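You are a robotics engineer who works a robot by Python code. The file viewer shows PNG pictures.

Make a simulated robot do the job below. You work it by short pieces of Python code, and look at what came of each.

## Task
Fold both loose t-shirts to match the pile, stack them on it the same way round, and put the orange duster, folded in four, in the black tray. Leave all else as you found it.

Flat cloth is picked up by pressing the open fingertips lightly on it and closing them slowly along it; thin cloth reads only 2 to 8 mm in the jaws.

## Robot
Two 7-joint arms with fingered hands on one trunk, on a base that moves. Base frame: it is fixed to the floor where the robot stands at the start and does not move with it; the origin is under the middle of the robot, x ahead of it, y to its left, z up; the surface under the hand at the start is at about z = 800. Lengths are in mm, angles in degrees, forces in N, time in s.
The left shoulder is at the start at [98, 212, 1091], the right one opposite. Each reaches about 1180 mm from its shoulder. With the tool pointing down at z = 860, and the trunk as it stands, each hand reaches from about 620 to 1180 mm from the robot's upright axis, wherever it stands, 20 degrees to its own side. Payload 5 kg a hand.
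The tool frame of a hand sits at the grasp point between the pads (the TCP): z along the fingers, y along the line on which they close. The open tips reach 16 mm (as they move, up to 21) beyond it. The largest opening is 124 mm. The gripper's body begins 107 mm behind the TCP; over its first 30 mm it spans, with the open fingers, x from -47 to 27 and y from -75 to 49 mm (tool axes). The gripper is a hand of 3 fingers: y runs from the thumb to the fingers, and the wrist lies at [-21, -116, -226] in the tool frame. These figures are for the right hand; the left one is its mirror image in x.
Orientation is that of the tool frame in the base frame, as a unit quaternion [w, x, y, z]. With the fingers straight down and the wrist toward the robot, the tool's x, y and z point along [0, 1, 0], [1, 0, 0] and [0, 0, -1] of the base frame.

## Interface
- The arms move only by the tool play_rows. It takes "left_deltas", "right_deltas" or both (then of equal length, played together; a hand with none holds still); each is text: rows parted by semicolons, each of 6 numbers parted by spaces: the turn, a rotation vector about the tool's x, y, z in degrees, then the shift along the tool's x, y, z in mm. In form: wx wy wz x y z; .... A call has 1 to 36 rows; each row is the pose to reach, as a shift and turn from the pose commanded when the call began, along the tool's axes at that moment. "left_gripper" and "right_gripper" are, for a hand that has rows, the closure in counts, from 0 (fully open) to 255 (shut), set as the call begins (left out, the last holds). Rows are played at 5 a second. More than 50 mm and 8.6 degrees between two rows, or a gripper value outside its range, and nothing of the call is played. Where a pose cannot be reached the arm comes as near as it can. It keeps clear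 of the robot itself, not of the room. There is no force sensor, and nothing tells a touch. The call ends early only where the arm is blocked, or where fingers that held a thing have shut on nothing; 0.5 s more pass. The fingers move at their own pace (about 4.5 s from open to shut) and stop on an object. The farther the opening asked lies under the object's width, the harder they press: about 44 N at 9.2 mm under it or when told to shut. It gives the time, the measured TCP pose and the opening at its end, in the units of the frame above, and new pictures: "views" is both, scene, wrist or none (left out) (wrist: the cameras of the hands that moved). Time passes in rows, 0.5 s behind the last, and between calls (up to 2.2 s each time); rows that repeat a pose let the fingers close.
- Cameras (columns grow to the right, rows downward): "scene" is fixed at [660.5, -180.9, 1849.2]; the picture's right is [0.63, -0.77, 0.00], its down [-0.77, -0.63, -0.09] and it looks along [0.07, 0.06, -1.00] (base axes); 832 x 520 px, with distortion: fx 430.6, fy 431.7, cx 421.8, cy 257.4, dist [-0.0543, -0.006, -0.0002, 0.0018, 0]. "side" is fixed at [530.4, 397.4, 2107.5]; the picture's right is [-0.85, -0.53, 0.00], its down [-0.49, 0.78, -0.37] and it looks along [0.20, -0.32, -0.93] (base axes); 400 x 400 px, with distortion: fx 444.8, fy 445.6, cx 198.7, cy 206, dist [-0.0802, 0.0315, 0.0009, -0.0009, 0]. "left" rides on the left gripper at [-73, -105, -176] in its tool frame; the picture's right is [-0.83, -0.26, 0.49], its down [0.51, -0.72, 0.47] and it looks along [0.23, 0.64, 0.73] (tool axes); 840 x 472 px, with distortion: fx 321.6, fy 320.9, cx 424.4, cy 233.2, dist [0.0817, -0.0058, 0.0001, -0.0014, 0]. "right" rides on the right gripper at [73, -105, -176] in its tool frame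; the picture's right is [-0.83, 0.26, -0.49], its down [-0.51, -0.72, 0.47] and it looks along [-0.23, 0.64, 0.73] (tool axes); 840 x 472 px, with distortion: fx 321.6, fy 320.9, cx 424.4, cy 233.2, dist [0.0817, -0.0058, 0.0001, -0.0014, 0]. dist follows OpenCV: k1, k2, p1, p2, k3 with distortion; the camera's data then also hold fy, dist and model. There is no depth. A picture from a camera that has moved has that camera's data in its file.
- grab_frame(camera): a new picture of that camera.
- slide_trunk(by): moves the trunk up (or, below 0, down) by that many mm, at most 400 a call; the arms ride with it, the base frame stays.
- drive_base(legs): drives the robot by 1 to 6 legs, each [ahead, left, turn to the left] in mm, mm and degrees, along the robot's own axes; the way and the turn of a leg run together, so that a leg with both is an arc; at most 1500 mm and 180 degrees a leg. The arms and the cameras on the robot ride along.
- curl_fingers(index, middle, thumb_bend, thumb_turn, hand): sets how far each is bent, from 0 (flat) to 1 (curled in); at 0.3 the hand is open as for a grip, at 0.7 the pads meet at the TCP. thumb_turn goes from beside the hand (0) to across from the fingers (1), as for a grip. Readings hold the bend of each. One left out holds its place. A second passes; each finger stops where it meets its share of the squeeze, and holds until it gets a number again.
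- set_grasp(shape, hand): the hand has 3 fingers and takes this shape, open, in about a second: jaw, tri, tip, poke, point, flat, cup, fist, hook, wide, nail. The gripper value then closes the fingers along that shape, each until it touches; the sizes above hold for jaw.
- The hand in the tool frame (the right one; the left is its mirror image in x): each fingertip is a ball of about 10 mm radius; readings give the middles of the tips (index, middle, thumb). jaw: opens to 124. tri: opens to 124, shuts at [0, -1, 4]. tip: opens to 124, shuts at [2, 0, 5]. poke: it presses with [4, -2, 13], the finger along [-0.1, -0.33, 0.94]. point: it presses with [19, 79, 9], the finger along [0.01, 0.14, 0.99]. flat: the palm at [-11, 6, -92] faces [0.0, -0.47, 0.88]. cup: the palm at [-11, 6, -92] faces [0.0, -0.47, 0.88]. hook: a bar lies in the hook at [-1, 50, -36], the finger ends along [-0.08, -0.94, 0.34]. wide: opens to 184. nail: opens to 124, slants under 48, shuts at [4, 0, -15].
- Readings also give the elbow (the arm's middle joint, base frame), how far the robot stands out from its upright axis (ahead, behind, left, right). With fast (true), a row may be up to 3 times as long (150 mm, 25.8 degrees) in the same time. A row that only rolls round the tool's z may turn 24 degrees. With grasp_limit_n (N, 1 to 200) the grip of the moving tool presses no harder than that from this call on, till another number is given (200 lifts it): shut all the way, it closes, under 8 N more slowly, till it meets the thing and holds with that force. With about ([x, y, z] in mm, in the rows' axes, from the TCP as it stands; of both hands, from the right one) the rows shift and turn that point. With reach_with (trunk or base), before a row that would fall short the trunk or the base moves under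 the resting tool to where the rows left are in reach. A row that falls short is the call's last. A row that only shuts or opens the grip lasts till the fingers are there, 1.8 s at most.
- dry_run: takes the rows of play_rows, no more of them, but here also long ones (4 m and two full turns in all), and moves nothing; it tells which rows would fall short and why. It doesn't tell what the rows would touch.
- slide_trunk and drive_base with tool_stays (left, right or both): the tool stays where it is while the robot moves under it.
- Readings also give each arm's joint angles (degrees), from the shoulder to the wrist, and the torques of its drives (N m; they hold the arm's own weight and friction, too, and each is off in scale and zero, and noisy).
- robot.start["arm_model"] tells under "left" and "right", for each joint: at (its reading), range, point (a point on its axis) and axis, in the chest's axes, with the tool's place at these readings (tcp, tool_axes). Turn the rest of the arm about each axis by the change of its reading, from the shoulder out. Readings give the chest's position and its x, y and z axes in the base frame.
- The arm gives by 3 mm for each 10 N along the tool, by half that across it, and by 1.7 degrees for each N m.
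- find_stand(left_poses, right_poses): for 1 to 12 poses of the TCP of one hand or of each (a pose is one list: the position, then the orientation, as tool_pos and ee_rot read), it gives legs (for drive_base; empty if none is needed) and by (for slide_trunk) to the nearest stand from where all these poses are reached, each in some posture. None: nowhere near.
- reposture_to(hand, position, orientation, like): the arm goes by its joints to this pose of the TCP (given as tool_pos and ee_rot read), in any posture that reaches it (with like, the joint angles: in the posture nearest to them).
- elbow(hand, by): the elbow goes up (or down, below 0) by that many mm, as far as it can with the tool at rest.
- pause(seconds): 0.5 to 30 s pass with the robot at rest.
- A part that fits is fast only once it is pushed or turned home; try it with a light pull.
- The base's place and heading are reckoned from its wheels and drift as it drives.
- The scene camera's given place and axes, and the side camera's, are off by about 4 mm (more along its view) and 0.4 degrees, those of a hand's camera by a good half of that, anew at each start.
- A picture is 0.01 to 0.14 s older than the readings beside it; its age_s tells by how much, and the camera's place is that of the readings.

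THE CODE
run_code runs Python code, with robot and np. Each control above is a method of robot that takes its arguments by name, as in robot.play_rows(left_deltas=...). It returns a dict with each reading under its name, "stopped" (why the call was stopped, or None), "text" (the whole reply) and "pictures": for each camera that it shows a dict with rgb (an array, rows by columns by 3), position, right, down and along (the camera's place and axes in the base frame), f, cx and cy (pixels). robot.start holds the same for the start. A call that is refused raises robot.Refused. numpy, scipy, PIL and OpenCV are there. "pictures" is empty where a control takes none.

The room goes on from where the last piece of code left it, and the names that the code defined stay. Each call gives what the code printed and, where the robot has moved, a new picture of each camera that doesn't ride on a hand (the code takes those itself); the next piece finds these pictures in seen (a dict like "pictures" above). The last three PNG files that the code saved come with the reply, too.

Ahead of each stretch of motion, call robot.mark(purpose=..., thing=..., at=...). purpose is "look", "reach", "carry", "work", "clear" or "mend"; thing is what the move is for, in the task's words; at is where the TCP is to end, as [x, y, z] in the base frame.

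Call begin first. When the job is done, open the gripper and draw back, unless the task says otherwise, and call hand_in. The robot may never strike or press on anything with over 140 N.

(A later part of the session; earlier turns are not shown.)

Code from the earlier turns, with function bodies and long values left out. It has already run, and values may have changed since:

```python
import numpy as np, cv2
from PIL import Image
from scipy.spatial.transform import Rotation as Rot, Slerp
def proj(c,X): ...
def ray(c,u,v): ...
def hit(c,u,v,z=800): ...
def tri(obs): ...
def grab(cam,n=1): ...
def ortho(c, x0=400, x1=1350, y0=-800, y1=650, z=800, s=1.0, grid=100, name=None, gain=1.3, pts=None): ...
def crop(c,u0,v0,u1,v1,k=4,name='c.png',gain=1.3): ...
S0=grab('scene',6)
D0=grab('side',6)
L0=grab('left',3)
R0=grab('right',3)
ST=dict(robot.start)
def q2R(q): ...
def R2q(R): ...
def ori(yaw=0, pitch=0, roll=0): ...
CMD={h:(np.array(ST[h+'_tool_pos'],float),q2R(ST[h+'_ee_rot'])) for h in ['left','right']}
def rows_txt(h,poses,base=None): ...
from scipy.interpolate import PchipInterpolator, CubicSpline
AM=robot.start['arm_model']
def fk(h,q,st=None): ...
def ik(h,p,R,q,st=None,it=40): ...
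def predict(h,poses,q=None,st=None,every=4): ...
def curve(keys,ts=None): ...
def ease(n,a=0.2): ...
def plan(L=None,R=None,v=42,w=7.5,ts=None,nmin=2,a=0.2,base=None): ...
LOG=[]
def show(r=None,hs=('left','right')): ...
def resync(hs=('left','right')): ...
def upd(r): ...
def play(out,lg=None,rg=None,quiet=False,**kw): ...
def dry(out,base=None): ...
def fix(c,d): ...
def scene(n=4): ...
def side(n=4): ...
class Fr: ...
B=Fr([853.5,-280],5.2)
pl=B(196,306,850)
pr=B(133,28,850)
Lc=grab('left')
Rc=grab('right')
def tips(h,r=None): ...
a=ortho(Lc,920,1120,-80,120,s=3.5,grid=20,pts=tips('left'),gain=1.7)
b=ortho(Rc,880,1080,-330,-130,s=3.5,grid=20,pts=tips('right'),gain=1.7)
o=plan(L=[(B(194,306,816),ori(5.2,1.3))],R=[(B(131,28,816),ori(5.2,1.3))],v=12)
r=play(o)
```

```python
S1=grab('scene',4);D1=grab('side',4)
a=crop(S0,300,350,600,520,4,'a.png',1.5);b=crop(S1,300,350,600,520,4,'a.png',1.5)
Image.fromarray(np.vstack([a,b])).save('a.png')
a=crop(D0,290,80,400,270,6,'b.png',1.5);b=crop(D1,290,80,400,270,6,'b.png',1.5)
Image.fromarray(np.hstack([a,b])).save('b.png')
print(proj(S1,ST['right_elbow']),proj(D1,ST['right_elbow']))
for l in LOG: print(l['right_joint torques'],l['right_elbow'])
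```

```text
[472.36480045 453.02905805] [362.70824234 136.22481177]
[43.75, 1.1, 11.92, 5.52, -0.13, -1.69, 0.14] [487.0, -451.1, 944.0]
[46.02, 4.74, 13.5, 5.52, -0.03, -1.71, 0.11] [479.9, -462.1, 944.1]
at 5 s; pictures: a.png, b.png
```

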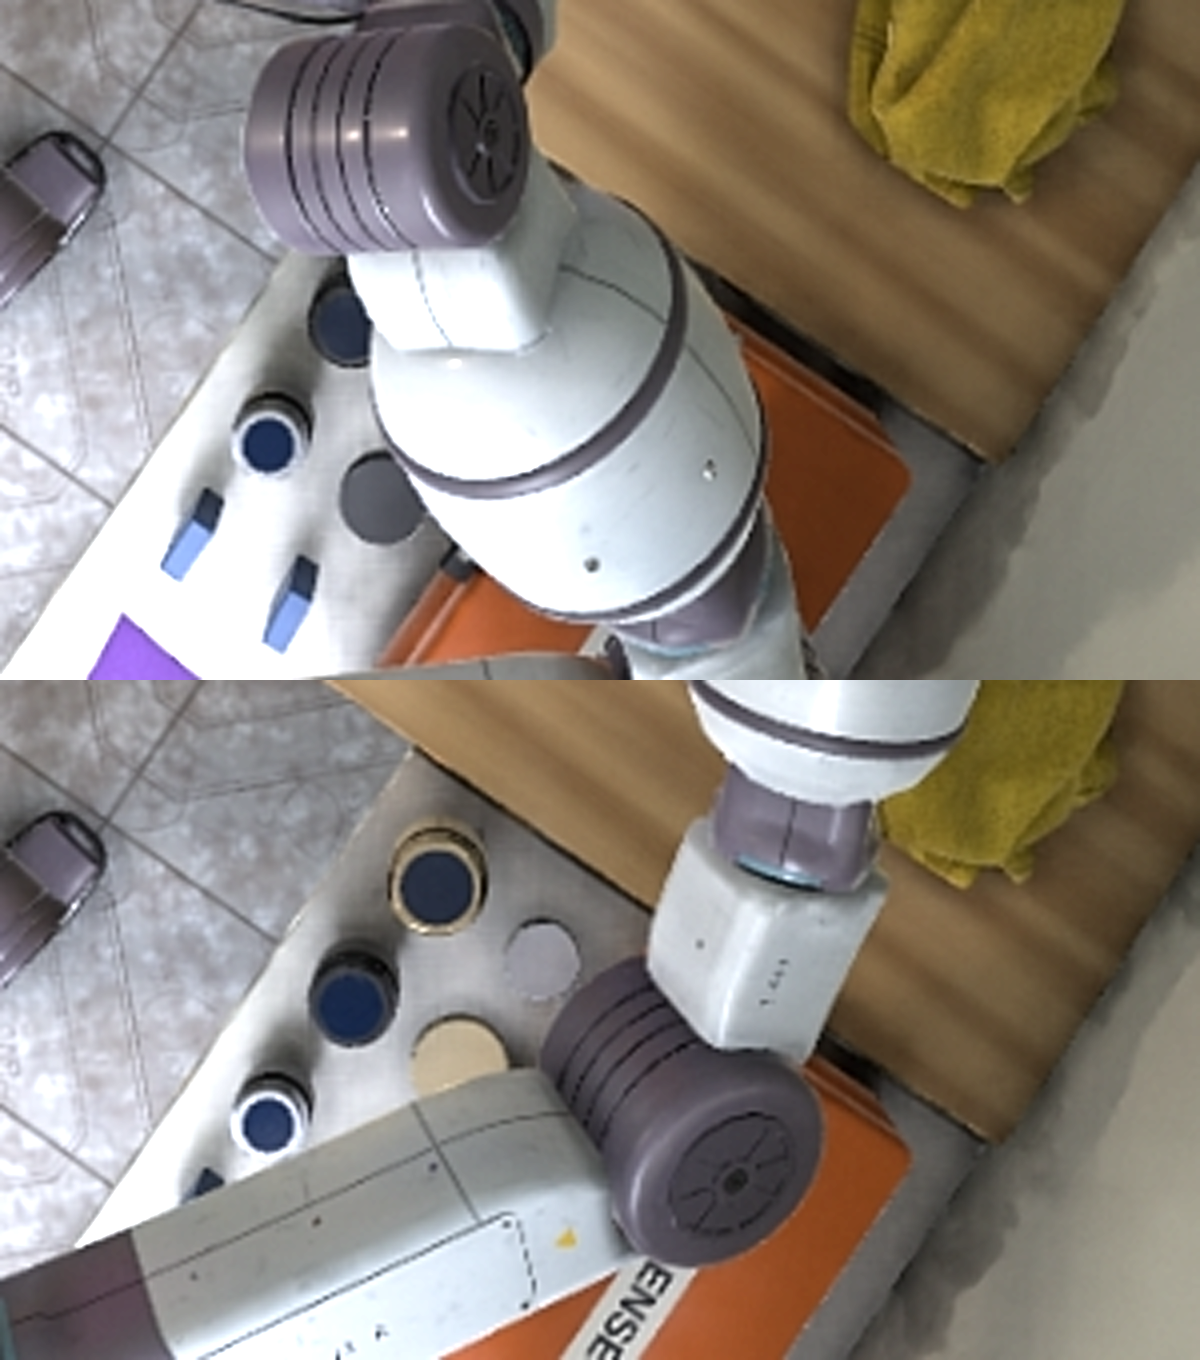

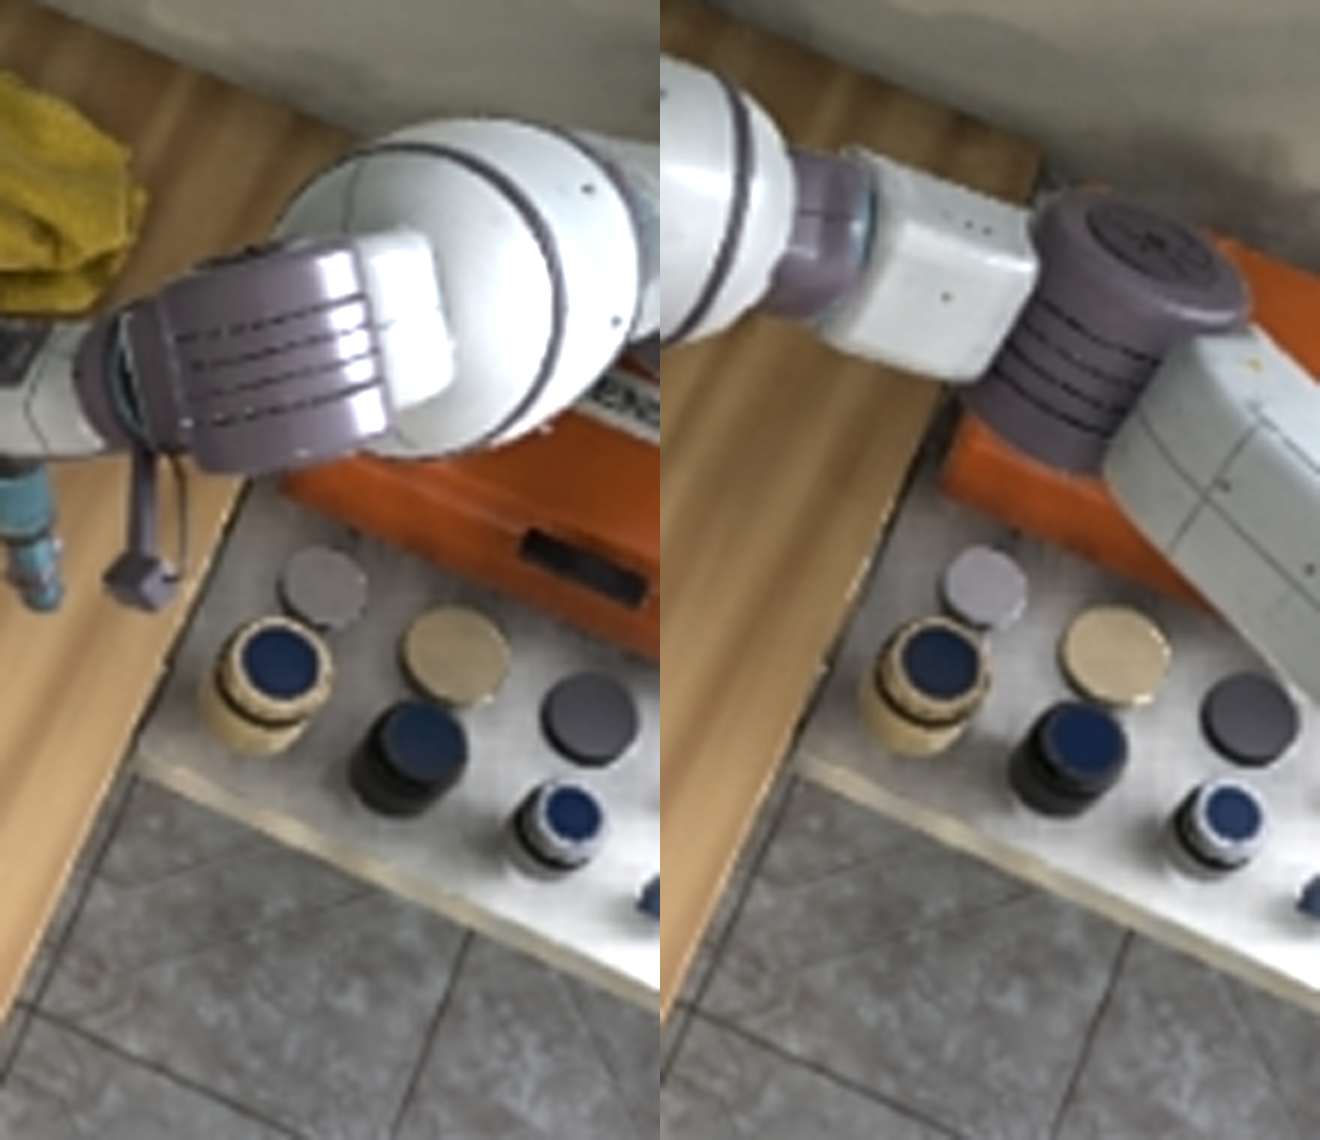

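```python
print('box far top corner',tri([(S1,300+908/4,350+(1160-680)/4),(D1,290+(1100-660)/6,80+187/6)]))
print('jar top',tri([(S1,300+437/4,350+(887-680)/4),(D1,290+(940-660)/6,80+662/6)]))
print('lid',tri([(S1,300+541/4,350+(960-680)/4),(D1,290+(985-660)/6,80+586/6)]))
print('table corner',tri([(S1,300+998/4,350+(1142-680)/4),(D1,290+(1040-660)/6,80+150/6)]))
def nullmove(h,q,p,R,dz,st=None):
    q=np.array(q,float); z0=fk(h,q,st)[2][3][2]
    for k in range(400):
        x,Q,pts,axs=fk(h,q,st)
        if abs(pts[3][2]-z0-dz)<2: break
        J=np.vstack([np.cross(axs,x-pts).T,axs.T*250]); n=np.linalg.svd(J)[2][-1]
        g=sum(np.cross(axs[i],pts[3]-pts[i])[2]*n[i] for i in range(3))
        q=q+n*np.sign(g)*np.sign(z0+dz-pts[3][2])*0.5
        q,e,_=ik(h,p,R,q,st)
    return q
for dz in [60,100,150,200]:
    q=nullmove('right',ST['right_joint angles'],*CMD['right'],dz)
    print(dz,q.round(),fk('right',q)[2][3].round())
    o=plan(R=[(B(131,28,812),ori(5.2)),(B(60,28,830),ori(5.2,45)),(B(-131,28,812),ori(5.2)),(B(-60,28,830),ori(5.2,-40))])
    predict('right',o['right'],q,every=6)
```

```text
box far top corner (array([ 514.27005011, -598.02419215,  881.65192501]), [np.float64(0.14201302474354133), np.float64(0.1420130247436795)])
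jar top (array([ 462.83198878, -306.90179958,  852.10416836]), [np.float64(3.0847668024751855), np.float64(3.0847668024754165)])
lid (array([ 459.23418608, -387.55237963,  805.41015605]), [np.float64(2.7785820800085776), np.float64(2.778582080008492)])
table corner (array([ 549.6161847, -660.6651115,  812.9373919]), [np.float64(4.901229939226858), np.float64(4.901229939227037)])
60 [ 111.   39.  -70.   76. -123.   64. -148.] [ 482. -487. 1003.]
right 0 [ 983. -240.  818.] err 0 q [ 111.   39.  -70.   75. -123.   64. -148.] elb [ 482. -486. 1000.] wr [ 868. -272. 1043.]
right 6 [ 958. -242.  819.] err 0 q [ 104.   47.  -69.   92. -141.   52. -133.] elb [ 427. -541.  972.] wr [ 783. -279.  999.]
right 9 [ 934. -244.  827.] err 8 q [  63.   18.   -7.  103. -164.   51. -172.] elb [ 336. -357.  700.] wr [ 706. -287.  933.]
right 10 [ 924. -245.  829.] err 14 q [  60.   18.   -6.  105. -164.   46. -172.] elb [ 315. -354.  687.] wr [ 689. -289.  916.]
right 11 [ 913. -246.  830.] err 17 q [  58.   17.   -5.  106. -164.   44. -172.] elb [ 301. -353.  679.] wr [ 675. -290.  908.]
right 12 [ 900. -248.  830.] err 16 q [  56.   18.   -4.  108. -164.   45. -172.] elb [ 292. -355.  675.] wr [ 662. -291.  910.]
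right 13 [ 879. -250.  828.] err 12 q [  55.   18.   -4.  111. -164.   50. -172.] elb [ 283. -359.  673.] wr [ 645. -293.  919.]
right 14 [ 854. -252.  826.] err 6 q [  54.   19.   -3.  115. -164.   56. -172.] elb [ 276. -365.  672.] wr [ 627. -294.  933.]
right 18 [ 747. -262.  815.] err 0 q [  57.   20.   -1.  123. -159.   91. -172.] elb [ 292. -374.  682.] wr [ 584. -298. 1007.]
right 24 [ 730. -263.  816.] err 0 q [  74.   30.  -16.  108. -141.  115. -159.] elb [ 386. -443.  784.] wr [ 691. -288. 1066.]
right 30 [ 785. -258.  829.] err 0 q [  97.   34.  -43.   82. -119.  115. -154.] elb [ 469. -462.  917.] wr [ 838. -275. 1077.]
right 31 [ 791. -258.  830.] err 0 q [  99.   34.  -45.   80. -118.  115. -154.] elb [ 476. -458.  926.] wr [ 849. -274. 1077.]
100 [ 118.   40.  -82.   76. -118.   59. -145.] [ 483. -495. 1043.]
right 0 [ 983. -240.  818.] err 0 q [ 118.   40.  -82.   75. -117.   59. -145.] elb [ 484. -493. 1040.] wr [ 868. -272. 1043.]
right 6 [ 958. -242.  819.] err 0 q [ 112.   49.  -81.   92. -140.   48. -127.] elb [ 432. -549. 1015.] wr [ 783. -279.  999.]
right 9 [ 934. -244.  827.] err 8 q [  63.   18.   -7.  103. -164.   51. -172.] elb [ 336. -357.  700.] wr [ 706. -287.  933.]
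right 10 [ 924. -245.  829.] err 14 q [  60.   18.   -6.  105. -164.   46. -172.] elb [ 315. -354.  687.] wr [ 689. -289.  916.]
right 11 [ 913. -246.  830.] err 17 q [  58.   17.   -5.  106. -164.   44. -172.] elb [ 301. -353.  679.] wr [ 675. -290.  908.]
right 12 [ 900. -248.  830.] err 16 q [  56.   18.   -4.  108. -164.   45. -172.] elb [ 292. -355.  675.] wr [ 662. -291.  910.]
right 13 [ 879. -250.  828.] err 12 q [  55.   18.   -4.  111. -164.   50. -172.] elb [ 283. -359.  673.] wr [ 645. -293.  919.]
right 14 [ 854. -252.  826.] err 6 q [  54.   19.   -3.  115. -164.   56. -172.] elb [ 276. -365.  672.] wr [ 627. -294.  933.]
right 18 [ 747. -262.  815.] err 0 q [  57.   20.   -1.  123. -159.   91. -172.] elb [ 292. -374.  682.] wr [ 584. -298. 1007.]
right 24 [ 730. -263.  816.] err 0 q [  74.   30.  -16.  108. -141.  115. -159.] elb [ 386. -443.  784.] wr [ 691. -288. 1066.]
right 30 [ 785. -258.  829.] err 0 q [  97.   34.  -43.   82. -119.  115. -154.] elb [ 469. -462.  917.] wr [ 838. -275. 1077.]
right 31 [ 791. -258.  830.] err 0 q [  99.   34.  -45.   80. -118.  115. -154.] elb [ 476. -458.  926.] wr [ 849. -274. 1077.]
150 [ 127.   40.  -97.   76. -111.   52. -141.] [ 486. -495. 1093.]
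right 0 [ 983. -240.  818.] err 0 q [ 126.   40.  -97.   75. -110.   52. -142.] elb [ 487. -494. 1089.] wr [ 868. -272. 1043.]
right 6 [ 958. -242.  819.] err 0 q [ 123.   49.  -96.   92. -139.   44. -119.] elb [ 438. -550. 1067.] wr [ 783. -279.  999.]
right 9 [ 934. -244.  827.] err 8 q [  63.   18.   -7.  103. -164.   51. -172.] elb [ 336. -357.  700.] wr [ 706. -287.  933.]
right 10 [ 924. -245.  829.] err 14 q [  60.   18.   -6.  105. -164.   46. -172.] elb [ 315. -354.  687.] wr [ 689. -289.  916.]
right 11 [ 913. -246.  830.] err 17 q [  58.   17.   -5.  106. -164.   44. -172.] elb [ 301. -353.  679.] wr [ 675. -290.  908.]
right 12 [ 900. -248.  830.] err 16 q [  56.   18.   -4.  108. -164.   45. -172.] elb [ 292. -355.  675.] wr [ 662. -291.  910.]
right 13 [ 879. -250.  828.] err 12 q [  55.   18.   -4.  111. -164.   50. -172.] elb [ 283. -359.  673.] wr [ 645. -293.  919.]
right 14 [ 854. -252.  826.] err 6 q [  54.   19.   -3.  115. -164.   56. -172.] elb [ 276. -365.  672.] wr [ 627. -294.  933.]
right 18 [ 747. -262.  815.] err 0 q [  57.   20.   -1.  123. -159.   91. -172.] elb [ 292. -374.  682.] wr [ 584. -298. 1007.]
right 24 [ 730. -263.  816.] err 0 q [  74.   30.  -16.  108. -141.  115. -159.] elb [ 386. -443.  784.] wr [ 691. -288. 1066.]
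right 30 [ 785. -258.  829.] err 0 q [  97.   34.  -43.   82. -119.  115. -154.] elb [ 469. -462.  917.] wr [ 838. -275. 1077.]
right 31 [ 791. -258.  830.] err 0 q [  99.   34.  -45.   80. -118.  115. -154.] elb [ 476. -458.  926.] wr [ 849. -274. 1077.]
200 [ 135.   39. -111.   76. -104.   45. -138.] [ 489. -485. 1142.]
right 0 [ 983. -240.  818.] err 0 q [ 135.   38. -112.   75. -103.   45. -139.] elb [ 491. -484. 1139.] wr [ 868. -272. 1043.]
right 6 [ 958. -242.  819.] err 0 q [ 133.   47. -111.   92. -138.   39. -111.] elb [ 446. -542. 1118.] wr [ 783. -279.  999.]
right 9 [ 934. -244.  827.] err 8 q [  63.   18.   -7.  103. -164.   51. -172.] elb [ 336. -357.  700.] wr [ 706. -287.  933.]
right 10 [ 924. -245.  829.] err 14 q [  60.   18.   -6.  105. -164.   46. -172.] elb [ 315. -354.  687.] wr [ 689. -289.  916.]
right 11 [ 913. -246.  830.] err 17 q [  58.   17.   -5.  106. -164.   44. -172.] elb [ 301. -353.  679.] wr [ 675. -290.  908.]
right 12 [ 900. -248.  830.] err 16 q [  56.   18.   -4.  108. -164.   45. -172.] elb [ 292. -355.  675.] wr [ 662. -291.  910.]
right 13 [ 879. -250.  828.] err 12 q [  55.   18.   -4.  111. -164.   50. -172.] elb [ 283. -359.  673.] wr [ 645. -293.  919.]
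right 14 [ 854. -252.  826.] err 6 q [  54.   19.   -3.  115. -164.   56. -172.] elb [ 276. -365.  672.] wr [ 627. -294.  933.]
right 18 [ 747. -262.  815.] err 0 q [  57.   20.   -1.  123. -159.   91. -172.] elb [ 292. -374.  682.] wr [ 584. -298. 1007.]
right 24 [ 730. -263.  816.] err 0 q [  74.   30.  -16.  108. -141.  115. -159.] elb [ 386. -443.  784.] wr [ 691. -288. 1066.]
right 30 [ 785. -258.  829.] err 0 q [  97.   34.  -43.   82. -119.  115. -154.] elb [ 469. -462.  917.] wr [ 838. -275. 1077.]
right 31 [ 791. -258.  830.] err 0 q [  99.   34.  -45.   80. -118.  115. -154.] elb [ 476. -458.  926.] wr [ 849. -274. 1077.]
at 5 s; pictures: none, as the robot has not moved
```

```python
def ik2(h,p,R,ez,q,st=None,it=60,lim=False):
    # pose + elbow height, no joint limits
    q=np.array(q,float)
    for k in range(it):
        x,Q,pts,axs=fk(h,q,st); e=np.r_[p-x,(R*Q.inv()).as_rotvec()*250,ez-pts[3][2]]
        if np.linalg.norm(e)<0.5: break
        J=np.vstack([np.cross(axs,x-pts).T,axs.T*250,np.r_[np.cross(axs[:3],pts[3]-pts[:3])[:,2],0,0,0,0]])
        dq=np.degrees(J.T@np.linalg.solve(J@J.T+50*np.eye(7),e)); dq*=min(1,10/np.abs(dq).max()); q=q+dq
    return q,np.linalg.norm(e),pts
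def stz(dz,dx=0,dy=0):
    s=dict(ST); s['chest position']=np.array(ST['chest position'])+[dx,dy,dz]; return s
for dz in [0,150]:
  for ez in [1000,1080,1160]:
    print('--- trunk',dz,'elbow',ez)
    for h,p,R,nm in [('right',B(131,28,812),ori(5),'far'),('right',B(60,28,830),ori(5,30),'p30'),('right',B(60,28,830),ori(5,45),'p45'),('right',B(-131,28,812),ori(5),'near'),('right',B(-60,28,830),ori(5,-30),'m30'),
                     ('left',B(194,306,812),ori(5),'far'),('left',B(0,306,830),ori(5,30),'p30'),('left',B(0,306,830),ori(5,45),'p45'),('left',B(-194,306,812),ori(5),'near'),('left',B(0,306,830),ori(5,-30),'m30')]:
        q,e,pts=ik2(h,p,R,ez,ST[h+'_joint angles'],stz(dz))
        rg=np.array(AM[h]['range']); mg=np.minimum(q-rg[:,0],rg[:,1]-q).min()
        print(h,nm,q.round(),'e%.0f mg %.0f'%(e,mg),pts[3].round())
```

```text
--- trunk 0 elbow 1000
right far [ 111.   39.  -71.   75. -122.   64. -148.] e0 mg 24 [ 482. -486. 1000.]
right p30 [ 107.   56.  -80.  105. -162.   46. -109.] e0 mg 2 [ 379. -590. 1000.]
right p45 [ 107.   58.  -89.  107. -194.   45.  -82.] e0 mg -30 [ 369. -598. 1000.]
right near [ 100.   64.  -66.  121. -128.   72. -128.] e0 mg 23 [ 318. -629. 1000.]
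right m30 [ 109.   45.  -65.   88. -106.   96. -146.] e0 mg 19 [ 449. -527. 1000.]
left far [113.  18. -73.  64.  45. -72.  51.] e0 mg 41 [ 555.  327. 1000.]
left p30 [113.  35. -91. 115.  10. -84.  91.] e0 mg 29 [ 501.  455. 1000.]
left p45 [ 114.   34. -100.  116.   -9.  -88.  101.] e0 mg 27 [ 504.  451. 1000.]
left near [113.  35. -84. 129.  43. -99.  93.] e0 mg 15 [ 499.  460. 1000.]
left m30 [113.  23. -70.  79.  69. -98.  56.] e0 mg 17 [ 543.  368. 1000.]
--- trunk 0 elbow 1080
right far [ 125.   40.  -95.   75. -111.   53. -142.] e0 mg 30 [ 487. -494. 1080.]
right p30 [ 126.   56. -105.  105. -166.   43.  -93.] e0 mg -2 [ 396. -588. 1080.]
right p45 [ 127.   56. -114.  107. -197.   48.  -67.] e0 mg -33 [ 395. -589. 1080.]
right near [ 124.   66.  -95.  121. -125.   63. -121.] e0 mg 23 [ 325. -635. 1080.]
right m30 [ 124.   47.  -88.   88.  -95.   85. -144.] e0 mg 28 [ 448. -540. 1080.]
left far [125.  19. -96.  64.  61. -62.  59.] e0 mg 42 [ 562.  335. 1080.]
left p30 [ 126.   33. -106.  115.   15.  -82.  102.] e0 mg 29 [ 517.  445. 1080.]
left p45 [ 127.   31. -115.  116.   -3.  -89.  112.] e0 mg 26 [ 526.  429. 1080.]
left near [125.  35. -97. 129.  48. -91. 100.] e0 mg 15 [ 509.  459. 1080.]
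left m30 [124.  25. -89.  79.  83. -87.  59.] e0 mg 28 [ 547.  382. 1080.]
--- trunk 0 elbow 1160
right far [ 138.   37. -119.   75. -100.   42. -138.] e0 mg 28 [ 494. -475. 1160.]
right p30 [ 142.   51. -127.  105. -170.   40.  -76.] e0 mg -6 [ 415. -566. 1160.]
right p45 [ 142.   49. -136.  107. -198.   51.  -51.] e0 mg -34 [ 425. -557. 1160.]
right near [ 147.   63. -122.  121. -124.   54. -114.] e0 mg 23 [ 336. -623. 1160.]
right m30 [ 139.   46. -111.   88.  -85.   73. -144.] e0 mg 28 [ 450. -531. 1160.]
left far [ 137.   16. -119.   64.   77.  -50.   64.] e0 mg 28 [ 563.  311. 1160.]
left p30 [ 138.   29. -120.  115.   20.  -78.  113.] e0 mg 27 [ 526.  417. 1160.]
left p45 [ 138.   25. -128.  116.    4.  -89.  125.] e0 mg 19 [ 540.  387. 1160.]
left near [ 137.   33. -109.  129.   52.  -83.  107.] e0 mg 15 [ 512.  444. 1160.]
left m30 [ 136.   24. -107.   79.   96.  -75.   59.] e0 mg 34 [ 545.  372. 1160.]
--- trunk 150 elbow 1000
right far [  89.   30.  -45.   69. -141.   63. -159.] e0 mg 13 [ 454. -426. 1000.]
right p30 [  78.   48.  -57.   97. -176.   40. -117.] e0 mg -12 [ 344. -547. 1000.]
right p45 [  77.   50.  -64.   96. -211.   37.  -85.] e0 mg -47 [ 331. -556. 1000.]
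right near [  67.   54.  -43.  115. -144.   69. -136.] e0 mg 20 [ 276. -587. 1000.]
right m30 [  85.   36.  -44.   85. -127.   97. -154.] e0 mg 18 [ 418. -476. 1000.]
left far [ 93.   9. -45.  57.  19. -68.  38.] e0 mg 32 [ 511.  259. 1000.]
left p30 [ 91.  32. -81. 106.  -8. -77.  87.] e0 mg 38 [ 447.  437. 1000.]
left p45 [ 91.  32. -90. 105. -27. -80.  98.] e0 mg 35 [ 447.  436. 1000.]
left near [ 89.  34. -79. 123.  22. -95.  85.] e0 mg 20 [ 436.  453. 1000.]
left m30 [ 92.  17. -52.  75.  46. -99.  47.] e0 mg 16 [ 499.  322. 1000.]
--- trunk 150 elbow 1080
right far [ 101.   36.  -71.   69. -129.   53. -148.] e0 mg 24 [ 472. -466. 1080.]
right p30 [  95.   52.  -81.   97. -180.   40.  -97.] e0 mg -16 [ 377. -568. 1080.]
right p45 [  96.   52.  -90.   96. -213.   44.  -67.] e0 mg -49 [ 376. -569. 1080.]
right near [  85.   61.  -66.  115. -142.   62. -126.] e0 mg 22 [ 303. -615. 1080.]
right m30 [  98.   43.  -66.   85. -114.   86. -148.] e0 mg 24 [ 432. -517. 1080.]
left far [105.  16. -75.  57.  39. -61.  53.] e0 mg 39 [ 540.  306. 1080.]
left p30 [104.  33. -98. 106.  -2. -79.  99.] e0 mg 36 [ 489.  438. 1080.]
left p45 [ 105.   30. -108.  105.  -19.  -85.  110.] e0 mg 30 [ 497.  424. 1080.]
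left near [103.  35. -94. 123.  28. -90.  96.] e0 mg 21 [ 477.  458. 1080.]
left m30 [104.  22. -73.  75.  63. -88.  55.] e0 mg 27 [ 525.  362. 1080.]
--- trunk 150 elbow 1160
right far [ 115.   37.  -97.   69. -118.   43. -139.] e0 mg 33 [ 493. -473. 1160.]
right p30 [ 113.   51. -107.   97. -185.   40.  -78.] e0 mg -21 [ 414. -564. 1160.]
right p45 [ 115.   49. -117.   96. -212.   51.  -52.] e0 mg -48 [ 424. -555. 1160.]
right near [ 108.   63.  -94.  115. -141.   55. -115.] e0 mg 23 [ 334. -622. 1160.]
right m30 [ 113.   46.  -89.   85. -102.   75. -144.] e0 mg 28 [ 449. -529. 1160.]
left far [ 117.   16. -101.   57.   56.  -52.   63.] e0 mg 39 [ 561.  309. 1160.]
left p30 [ 117.   29. -114.  106.    4.  -78.  112.] e0 mg 33 [ 524.  417. 1160.]
left p45 [ 118.   25. -124.  105.  -11.  -88.  123.] e0 mg 23 [ 538.  386. 1160.]
left near [ 116.   33. -108.  123.   33.  -84.  106.] e0 mg 21 [ 510.  444. 1160.]
left m30 [116.  24. -93.  75.  77. -77.  59.] e0 mg 38 [ 544.  371. 1160.]
at 5 s; pictures: none, as the robot has not moved
```

```python
for dx,dy in [(-60,100),(-70,150),(-40,200)]:
  for ez in [1080]:
    print('--- base',dx,dy,'elbow',ez)
    for h,p,R,nm in [('right',B(131,28,812),ori(5),'far'),('right',B(60,28,830),ori(5,25),'p25'),('right',B(60,28,830),ori(15,35),'p35'),('right',B(-131,28,812),ori(5),'near'),('right',B(-60,28,830),ori(5,-30),'m30'),
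                     ('right',np.array([800,-480,830]),ori(20),'yellow'),('right',np.array([490,260,860]),ori(45),'pile'),
                     ('left',B(194,306,812),ori(5),'far'),('left',B(0,306,830),ori(5,45),'p45'),('left',B(-194,306,812),ori(5),'near'),('left',B(0,306,830),ori(5,-30),'m30'),('left',np.array([490,400,860]),ori(-45),'pile'),('left',np.array([1050,390,830]),ori(0,20),'tray')]:
        q,e,pts=ik2(h,p,R,ez,ST[h+'_joint angles'],stz(0,dx,dy))
        rg=np.array(AM[h]['range']); mg=np.minimum(q-rg[:,0],rg[:,1]-q).min()
        print(h,nm,q.round(),'e%.0f mg %.0f'%(e,mg),pts[3].round())
```

```text
--- base -60 100 elbow 1080
right far [ 125.   37.  -96.   56.  -98.   48. -162.] e0 mg 10 [ 439. -375. 1080.]
right p25 [ 125.   56. -102.   89. -145.   31. -115.] e0 mg 19 [ 332. -491. 1080.]
right p35 [ 126.   59. -107.   89. -175.   14.  -90.] e0 mg -11 [ 316. -503. 1080.]
right near [ 124.   69.  -94.  108. -117.   55. -137.] e0 mg 35 [ 244. -546. 1080.]
right m30 [ 124.   47.  -88.   72.  -94.   84. -159.] e0 mg 13 [ 392. -436. 1080.]
right yellow [ 123.   67.  -91.   72.  -78.   51. -200.] e0 mg -28 [ 256. -540. 1080.]
right pile [ 125.   24.  -89.  127. -123.   72. -117.] e0 mg 17 [ 489. -275. 1080.]
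left far [ 125.   -1. -101.   33.   72.  -56.   48.] e0 mg 22 [ 516.  268. 1080.]
left p45 [ 126.   18. -113.  101.    3.  -86.  112.] e0 mg 29 [ 504.  425. 1080.]
left near [125.  22. -96. 114.  50. -90.  99.] e0 mg 25 [ 495.  459. 1080.]
left m30 [125.   9. -88.  58.  82. -86.  54.] e0 mg 29 [ 516.  354. 1080.]
left pile [ 91.  88. -55. 134.  88. -54.   1.] e0 mg 10 [  90.  788. 1080.]
left tray [ 126.   35. -102.   59.   55.  -31.   50.] e0 mg 44 [ 452.  554. 1080.]
--- base -70 150 elbow 1080
right far [ 125.   37.  -97.   49.  -91.   47. -171.] e0 mg 1 [ 430. -324. 1080.]
right p25 [ 125.   58. -102.   85. -139.   26. -123.] e0 mg 25 [ 312. -449. 1080.]
right p35 [ 126.   60. -108.   83. -173.    8.  -93.] e0 mg -9 [ 298. -459. 1080.]
right near [ 123.   71.  -93.  104. -113.   53. -144.] e0 mg 28 [ 218. -503. 1080.]
right m30 [ 124.   48.  -87.   67.  -93.   84. -165.] e0 mg 7 [ 377. -391. 1080.]
right yellow [ 124.   65.  -91.   63.  -73.   53. -209.] e0 mg -37 [ 260. -482. 1080.]
right pile [ 124.   31.  -89.  130. -122.   70. -121.] e0 mg 14 [ 456. -279. 1080.]
left far [ 129.  -19. -174.   13.  155.  -47.   35.] e4 mg -27 [ 481.  203. 1080.]
left p45 [ 126.   12. -113.   95.    5.  -86.  113.] e0 mg 29 [ 504.  425. 1080.]
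left near [125.  16. -96. 108.  51. -90.  99.] e0 mg 25 [ 498.  459. 1080.]
left m30 [125.   2. -88.  49.  82. -86.  52.] e0 mg 25 [ 508.  344. 1080.]
left pile [117.  82. -81. 135.  83. -54.  10.] e0 mg 9 [ 131.  830. 1080.]
left tray [ 126.   30. -102.   57.   53.  -33.   53.] e0 mg 44 [ 459.  573. 1080.]
--- base -40 200 elbow 1080
right far [ 125.   44.  -96.   54.  -91.   47. -173.] e0 mg -1 [ 429. -316. 1080.]
right p25 [ 125.   63. -102.   87. -135.   23. -129.] e0 mg 29 [ 303. -425. 1080.]
right p35 [ 126.   65. -108.   85. -169.    4.  -98.] e0 mg -5 [ 290. -432. 1080.]
right near [ 122.   77.  -92.  105. -110.   51. -150.] e0 mg 22 [ 202. -470. 1080.]
right m30 [ 124.   53.  -87.   70.  -93.   84. -168.] e0 mg 4 [ 373. -374. 1080.]
right yellow [ 123.   69.  -91.   61.  -69.   55. -215.] e0 mg -43 [ 267. -444. 1080.]
right pile [ 124.   38.  -89.  137. -122.   70. -121.] e0 mg 7 [ 457. -279. 1080.]
left far [ 126.  -13. -110.   21.   82.  -56.   49.] e0 mg 10 [ 516.  268. 1080.]
left p45 [ 126.    6. -113.   95.    7.  -90.  113.] e0 mg 25 [ 538.  431. 1080.]
left near [125.  10. -96. 107.  51. -93. 103.] e0 mg 22 [ 536.  459. 1080.]
left m30 [125.  -0. -88.  52.  82. -87.  57.] e0 mg 23 [ 537.  373. 1080.]
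left pile [120.  78. -84. 141.  76. -56.  22.] e0 mg 3 [ 189.  873. 1080.]
left tray [ 125.   31. -101.   66.   45.  -39.   63.] e0 mg 45 [ 486.  629. 1080.]
at 5 s; pictures: none, as the robot has not moved
```

```python
robot.mark(purpose='mend',thing='right elbow off the orange toolbox',at=list(CMD['right'][0]))
r=robot.elbow(hand='right',by=120); upd(r); print(r['stopped']); show()
if not r['stopped']:
    r=robot.drive_base(legs=[[-35,90,0]],tool_stays='both'); upd(r); print(r['text']); show()
```

```text
None
left pos [1019.9   42.5  819.5] err [ 0.2  0.9 -0.1] rerr [ 0.1 -0.1 -0.2] gap 45.5 elb [550. 316. 969.]
   tips [[-8.3, 32.2, 4.9], [15.5, 32.1, 4.8], [0.3, -33.0, 3.1]] z [815.1 815.1 815.9] q [109.  16. -63.  64.  38. -75.  47.] tq [49.3, 4.28, 15.45, 10.01, -1.14, 0.8, 0.21]
right pos [ 984.  -239.2  826.4] err [ 0.1  1.1 -0.2] rerr [0. 0. 0.] gap 36.0 elb [ 484. -495. 1055.]
   tips [[7.4, 27.8, 4.5], [-14.6, 28.7, 4.9], [-0.6, -29.6, 3.4]] z [822.4 822.1 822.4] q [ 120.   40.  -86.   76. -116.   57. -144.] tq [48.07, -0.13, 15.38, -1.36, -0.22, -1.39, 0.18]
clock: 10.0
left_tool_pos: [1019.2, 43.4, 819.5]
left_ee_rot: [0.005, 0.673, 0.74, 0.006]
left_finger_gap: 45.5
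left_shape: jaw
left_bend: [0.56, 0.56, 0.55, 1.0]
left_fingertips: [[-8.3, 32.2, 4.9], [15.5, 32.1, 4.8], [0.3, -33.0, 3.1]]
left_joint angles: [112.3, 3.3, -62.8, 46.7, 35.3, -71.3, 45.7]
left_joint torques: [50.1, 2.13, 11.59, 11.06, -0.93, 0.84, 0.15]
left_elbow: [533.1, 297.9, 993.1]
right_tool_pos: [983.7, -238.7, 826.5]
right_ee_rot: [0.009, 0.674, 0.738, 0.006]
right_finger_gap: 36.0
right_shape: jaw
right_bend: [0.58, 0.58, 0.58, 1.0]
right_fingertips: [[7.4, 27.8, 4.5], [-14.6, 28.7, 4.9], [-0.6, -29.6, 3.4]]
right_joint angles: [120.4, 41.1, -84.8, 64.2, -108.2, 53.6, -157.8]
right_joint torques: [49.23, 0.16, 14.29, -1.78, 0.03, -1.7, 0.05]
right_elbow: [445.0, -409.1, 1056.0]
trunk travel left (down, up): [-279.0, 285.0]
robot x, y, heading: [-35.6, 90.1, -0.3]
stands out: [1130.0, 300.0, 310.0, 580.0]
chest position: [46.7, 91.1, 1101.6]
chest axes: [[0.8093, -0.0001, -0.5874], [-0.0001, 1.0, -0.0002], [0.5874, 0.0002, 0.8093]]
left pos [1019.2   43.4  819.5] err [-0.5  1.8 -0.1] rerr [ 0.   0.  -0.2] gap 45.5 elb [533. 298. 993.]
   tips [[-8.3, 32.2, 4.9], [15.5, 32.1, 4.8], [0.3, -33.0, 3.1]] z [815.1 815.2 815.9] q [112.   3. -63.  47.  35. -71.  46.] tq [50.1, 2.13, 11.59, 11.06, -0.93, 0.84, 0.15]
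right pos [ 983.7 -238.7  826.5] err [-0.2  1.6 -0.1] rerr [-0.1 -0.1 -0. ] gap 36.0 elb [ 445. -409. 1056.]
   tips [[7.4, 27.8, 4.5], [-14.6, 28.7, 4.9], [-0.6, -29.6, 3.4]] z [822.5 822.3 822.5] q [ 120.   41.  -85.   64. -108.   54. -158.] tq [49.23, 0.16, 14.29, -1.78, 0.03, -1.7, 0.05]
at 10 s; pictures: scene, side
```

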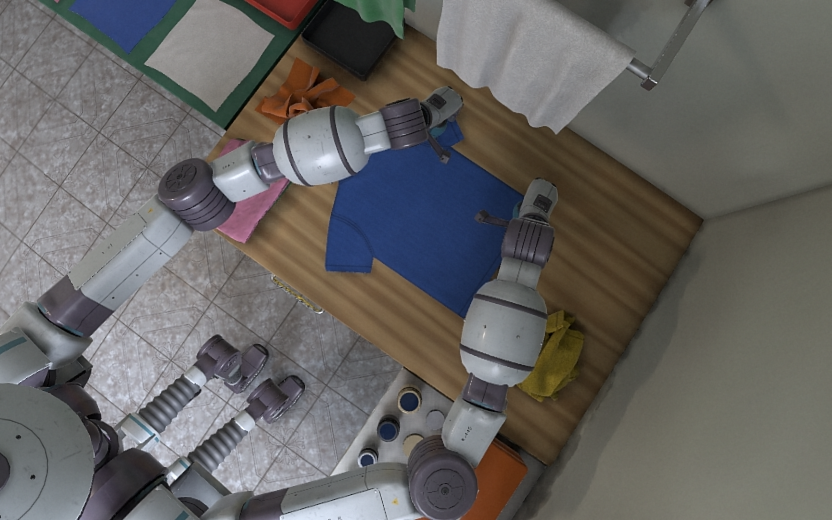

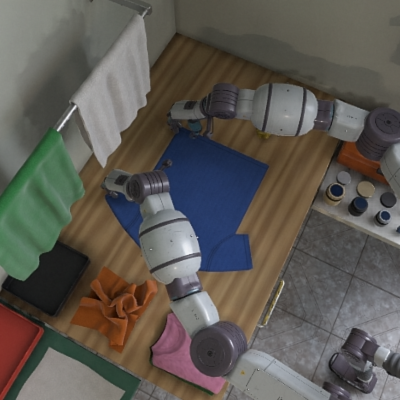

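```python
def wr(name='a.png',n=1,k=2):
    global Lc,Rc
    Lc=grab('left',n);Rc=grab('right',n)
    f=lambda c,u0:np.clip(cv2.resize(c['rgb'][150:472,u0:u0+420],None,fx=k,fy=k,interpolation=cv2.INTER_CUBIC)*1.6,0,255).astype(np.uint8)
    Image.fromarray(np.hstack([f(Lc,230),f(Rc,190)])).save(name)
resync()
robot.mark(purpose='reach',thing='blue t-shirt: far sleeve and hem corner',at=list(B(194,306,813)))
o=plan(L=[(B(194,306,813),ori(5.2,1.3))],R=[(B(131,28,813),ori(5.2,1.3))],v=5)
r=play(o)
wr()
a=ortho(Lc,920,1120,-80,120,s=3.5,grid=20,pts=tips('left'),gain=1.7)
b=ortho(Rc,880,1080,-330,-130,s=3.5,grid=20,pts=tips('right'),gain=1.7)
Image.fromarray(np.hstack([a,b])).save('b.png')
```

```text
t 11.9 rows 4
left pos [1018.6   42.1  817.3] err [-0.4 -0.2  4.3] rerr [ 0.3 -0.1 -0.1] gap 45.8 elb [532. 298. 990.]
   tips [[-8.3, 32.2, 4.9], [15.5, 32.1, 4.8], [0.3, -33.0, 3.1]] z [813.  813.1 813.6] q [112.   3. -63.  47.  35. -71.  46.] tq [44.62, 1.74, 9.87, 9.93, -0.3, 0.19, 0.09]
right pos [ 981.7 -240.4  813.3] err [ 0.3 -0.2  0.3] rerr [ 0.1 -0.3  0. ] gap 36.0 elb [ 444. -410. 1050.]
   tips [[7.4, 27.8, 4.5], [-14.6, 28.7, 4.9], [-0.6, -29.6, 3.4]] z [809.3 809.1 809.3] q [ 120.   41.  -85.   64. -109.   53. -158.] tq [49.28, 0.14, 14.26, -1.41, 0.04, -1.72, 0.25]
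at 12 s; pictures: scene, side, a.png, b.png
```

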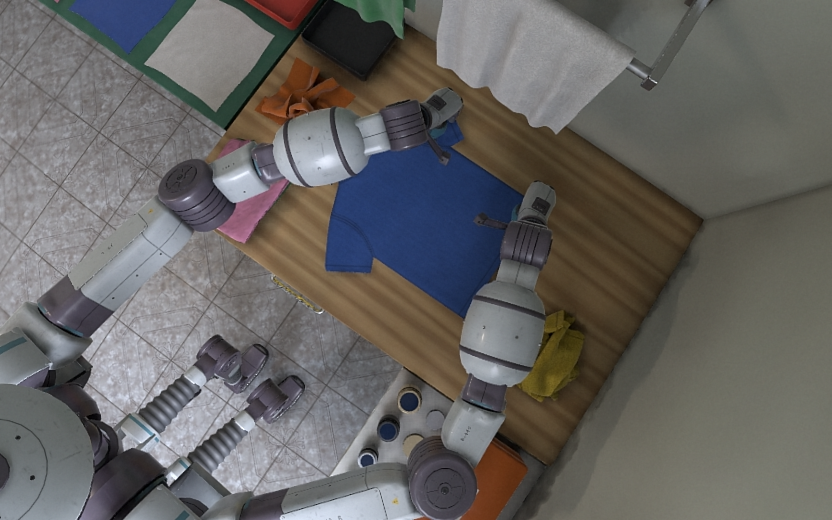

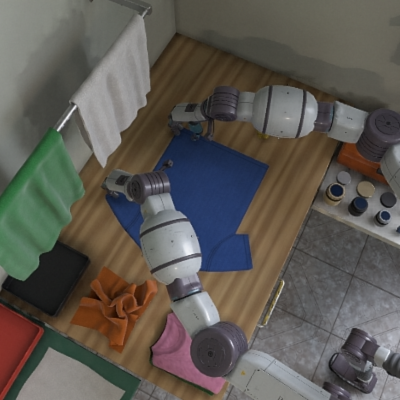

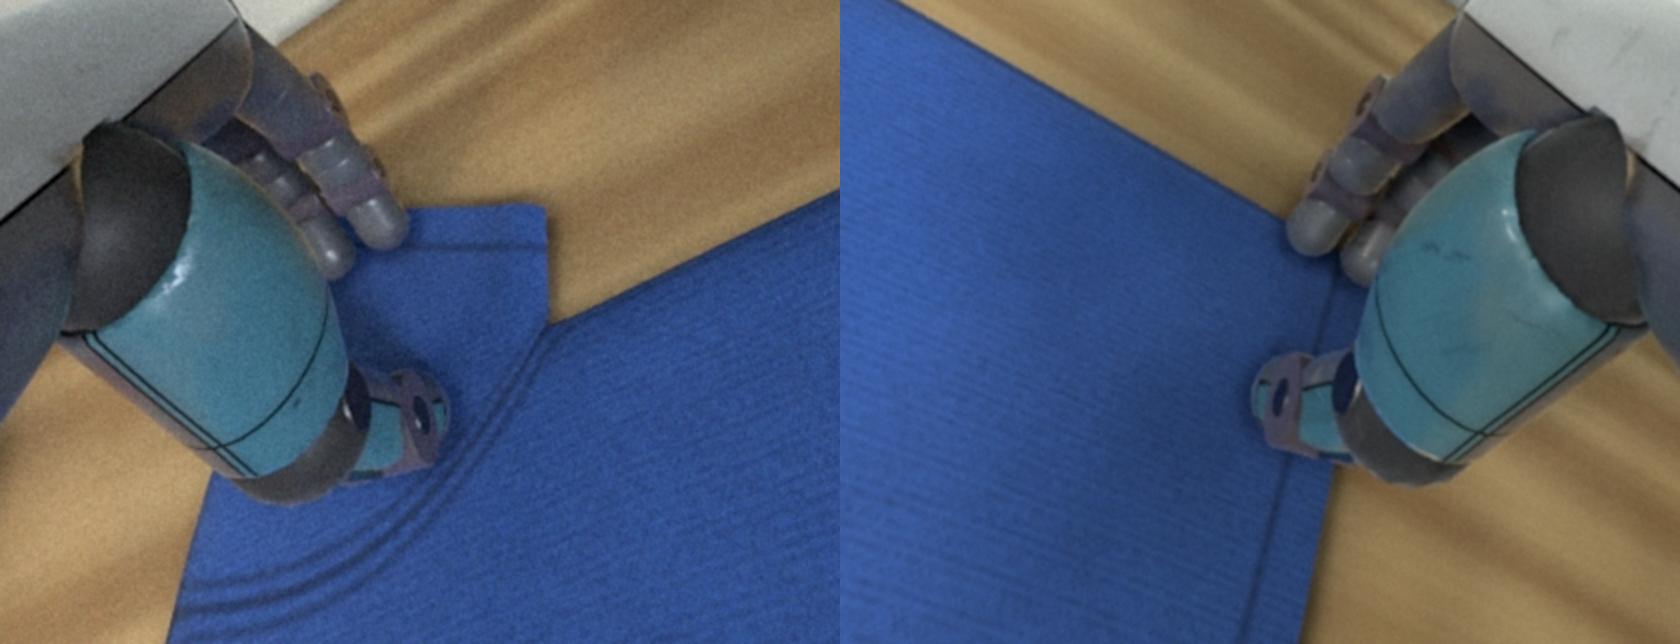

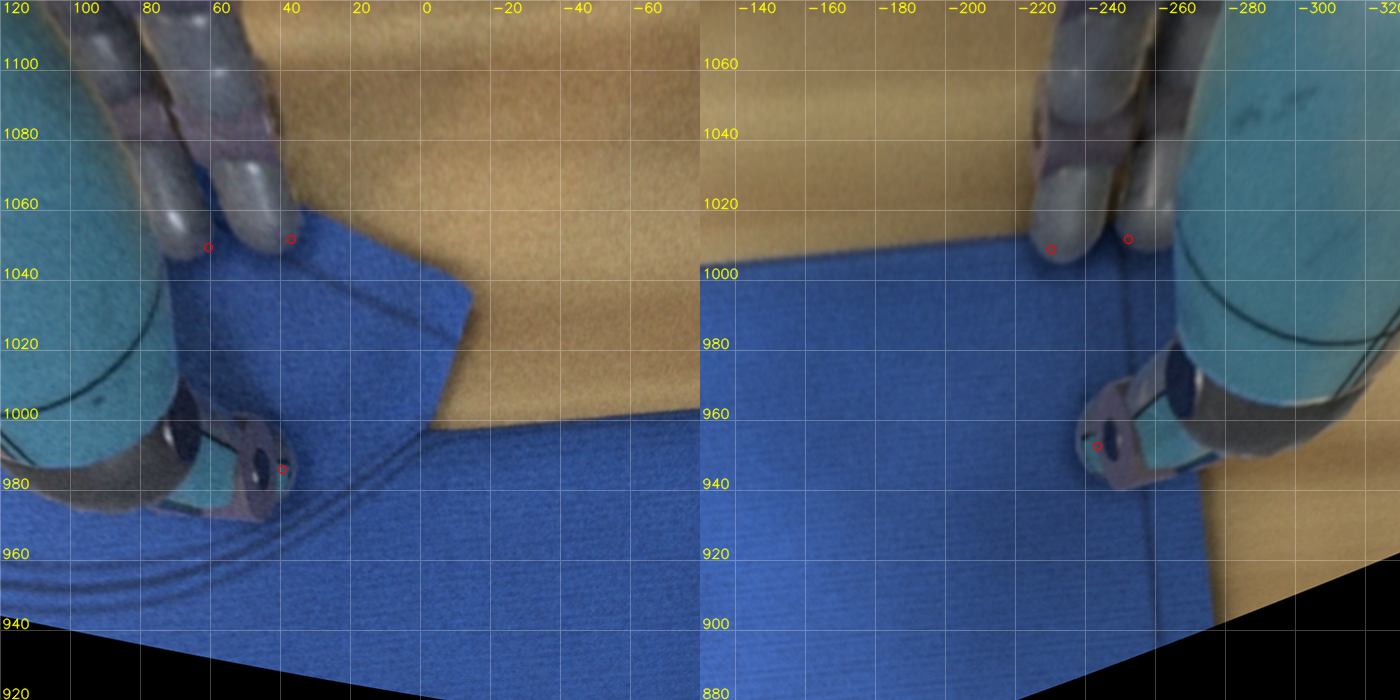

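```python
def touch(hs,want=3.5,step=4,maxn=6):
    # lower until each hand's z lag is about `want`
    for k in range(maxn):
        o={}
        for h in hs:
            e=ST[h+'_tool_pos'][2]-CMD[h][0][2]
            if e<want-1.0:
                d=step if e<1.2 else want-e
                o[h]=[(CMD[h][0]-[0,0,d],CMD[h][1])]
        if not o: break
        play(o,quiet=True)
        print({h:(ST[h+'_tool_pos'][2],round(ST[h+'_tool_pos'][2]-CMD[h][0][2],1)) for h in o})
touch(['right'])
show()
```

```text
{'right': (809.1, np.float64(0.1))}
{'right': (808.8, np.float64(3.8))}
left pos [1018.1   42.5  817.6] err [-0.9  0.2  4.6] rerr [ 0.3 -0.1 -0.1] gap 46.2 elb [532. 298. 990.]
   tips [[-8.3, 32.2, 4.9], [15.5, 32.1, 4.8], [0.1, -34.3, 2.6]] z [813.3 813.4 814.4] q [112.   3. -63.  47.  35. -71.  46.] tq [45.1, 1.89, 9.91, 10.21, -0.5, 0.32, 0.15]
right pos [ 981.5 -240.5  808.8] err [ 0.1 -0.3  3.8] rerr [ 0.2 -0.2  0. ] gap 36.8 elb [ 444. -409. 1047.]
   tips [[7.4, 27.8, 4.5], [-14.6, 28.7, 4.9], [0.4, -28.8, 2.7]] z [804.8 804.5 805.5] q [ 119.   41.  -85.   64. -109.   52. -158.] tq [43.47, 0.26, 11.98, -2.11, -0.11, -0.91, -0.03]
at 14 s; pictures: scene, side
```

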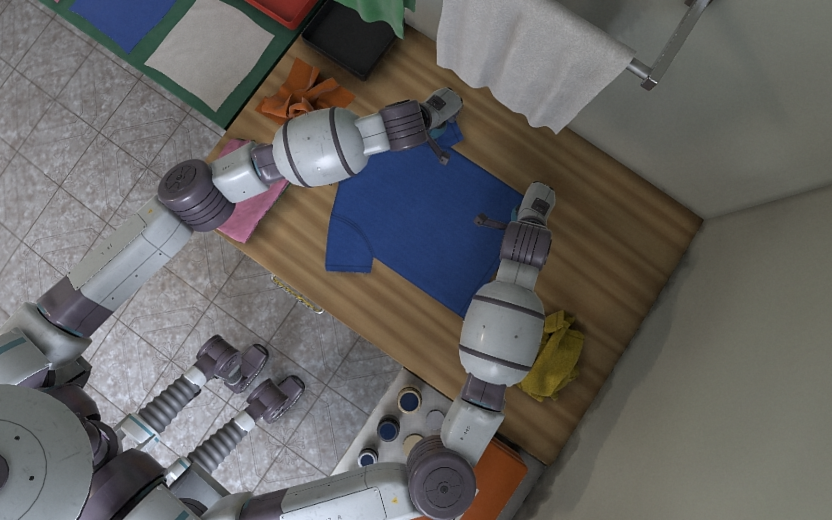

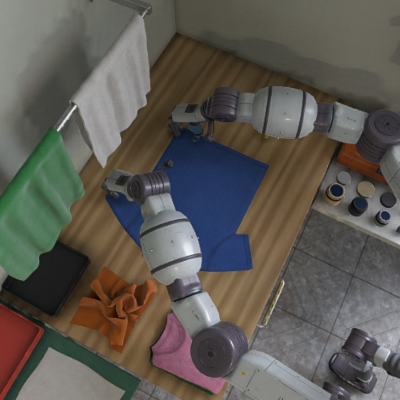

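```python
def pinch(mode,n=10,rate=2.7,g=255,**kw):
    # mode: hand -> -1 (thumb stays), +1 (fingers stay), 0 (both move)
    o={}
    for h,m in mode.items():
        p,R=CMD[h]; d=R.apply([0,1,0]); d[2]=0; d/=np.linalg.norm(d); half=(ST[h+'_finger_gap']-3)/2
        o[h]=[(p+d*m*min(half,rate*(i+1)),R) for i in range(n)]
    return play(o,lg=g if 'left' in mode else None,rg=g if 'right' in mode else None,**kw)
r=pinch({'left':-1,'right':-1})
wr()
```

```text
t 16.3 rows 10
left pos [996.7  39.9 817.7] err [-0.8 -0.5  4.7] rerr [-0.2 -0.1 -0.1] gap 0.0 elb [529. 319. 976.]
   tips [[-8.4, 5.3, 5.3], [14.8, 2.1, 5.0], [-0.2, -10.6, 3.4]] z [812.5 812.7 814. ] q [110.   6. -63.  54.  34. -74.  49.] tq [45.48, 2.58, 11.73, 8.94, -0.84, 0.3, 0.05]
right pos [ 964.4 -241.3  808.7] err [-0.2  0.5  3.7] rerr [-0.3  0.1  0. ] gap 0.0 elb [ 431. -426. 1047.]
   tips [[9.5, 4.5, 4.8], [-17.2, 0.1, 2.9], [-0.1, -10.7, 2.8]] z [804.  805.8 805.6] q [ 119.   44.  -85.   69. -110.   52. -155.] tq [42.42, 1.72, 11.81, -2.24, -0.18, -0.66, -0.1]
at 17 s; pictures: scene, side, a.png
```

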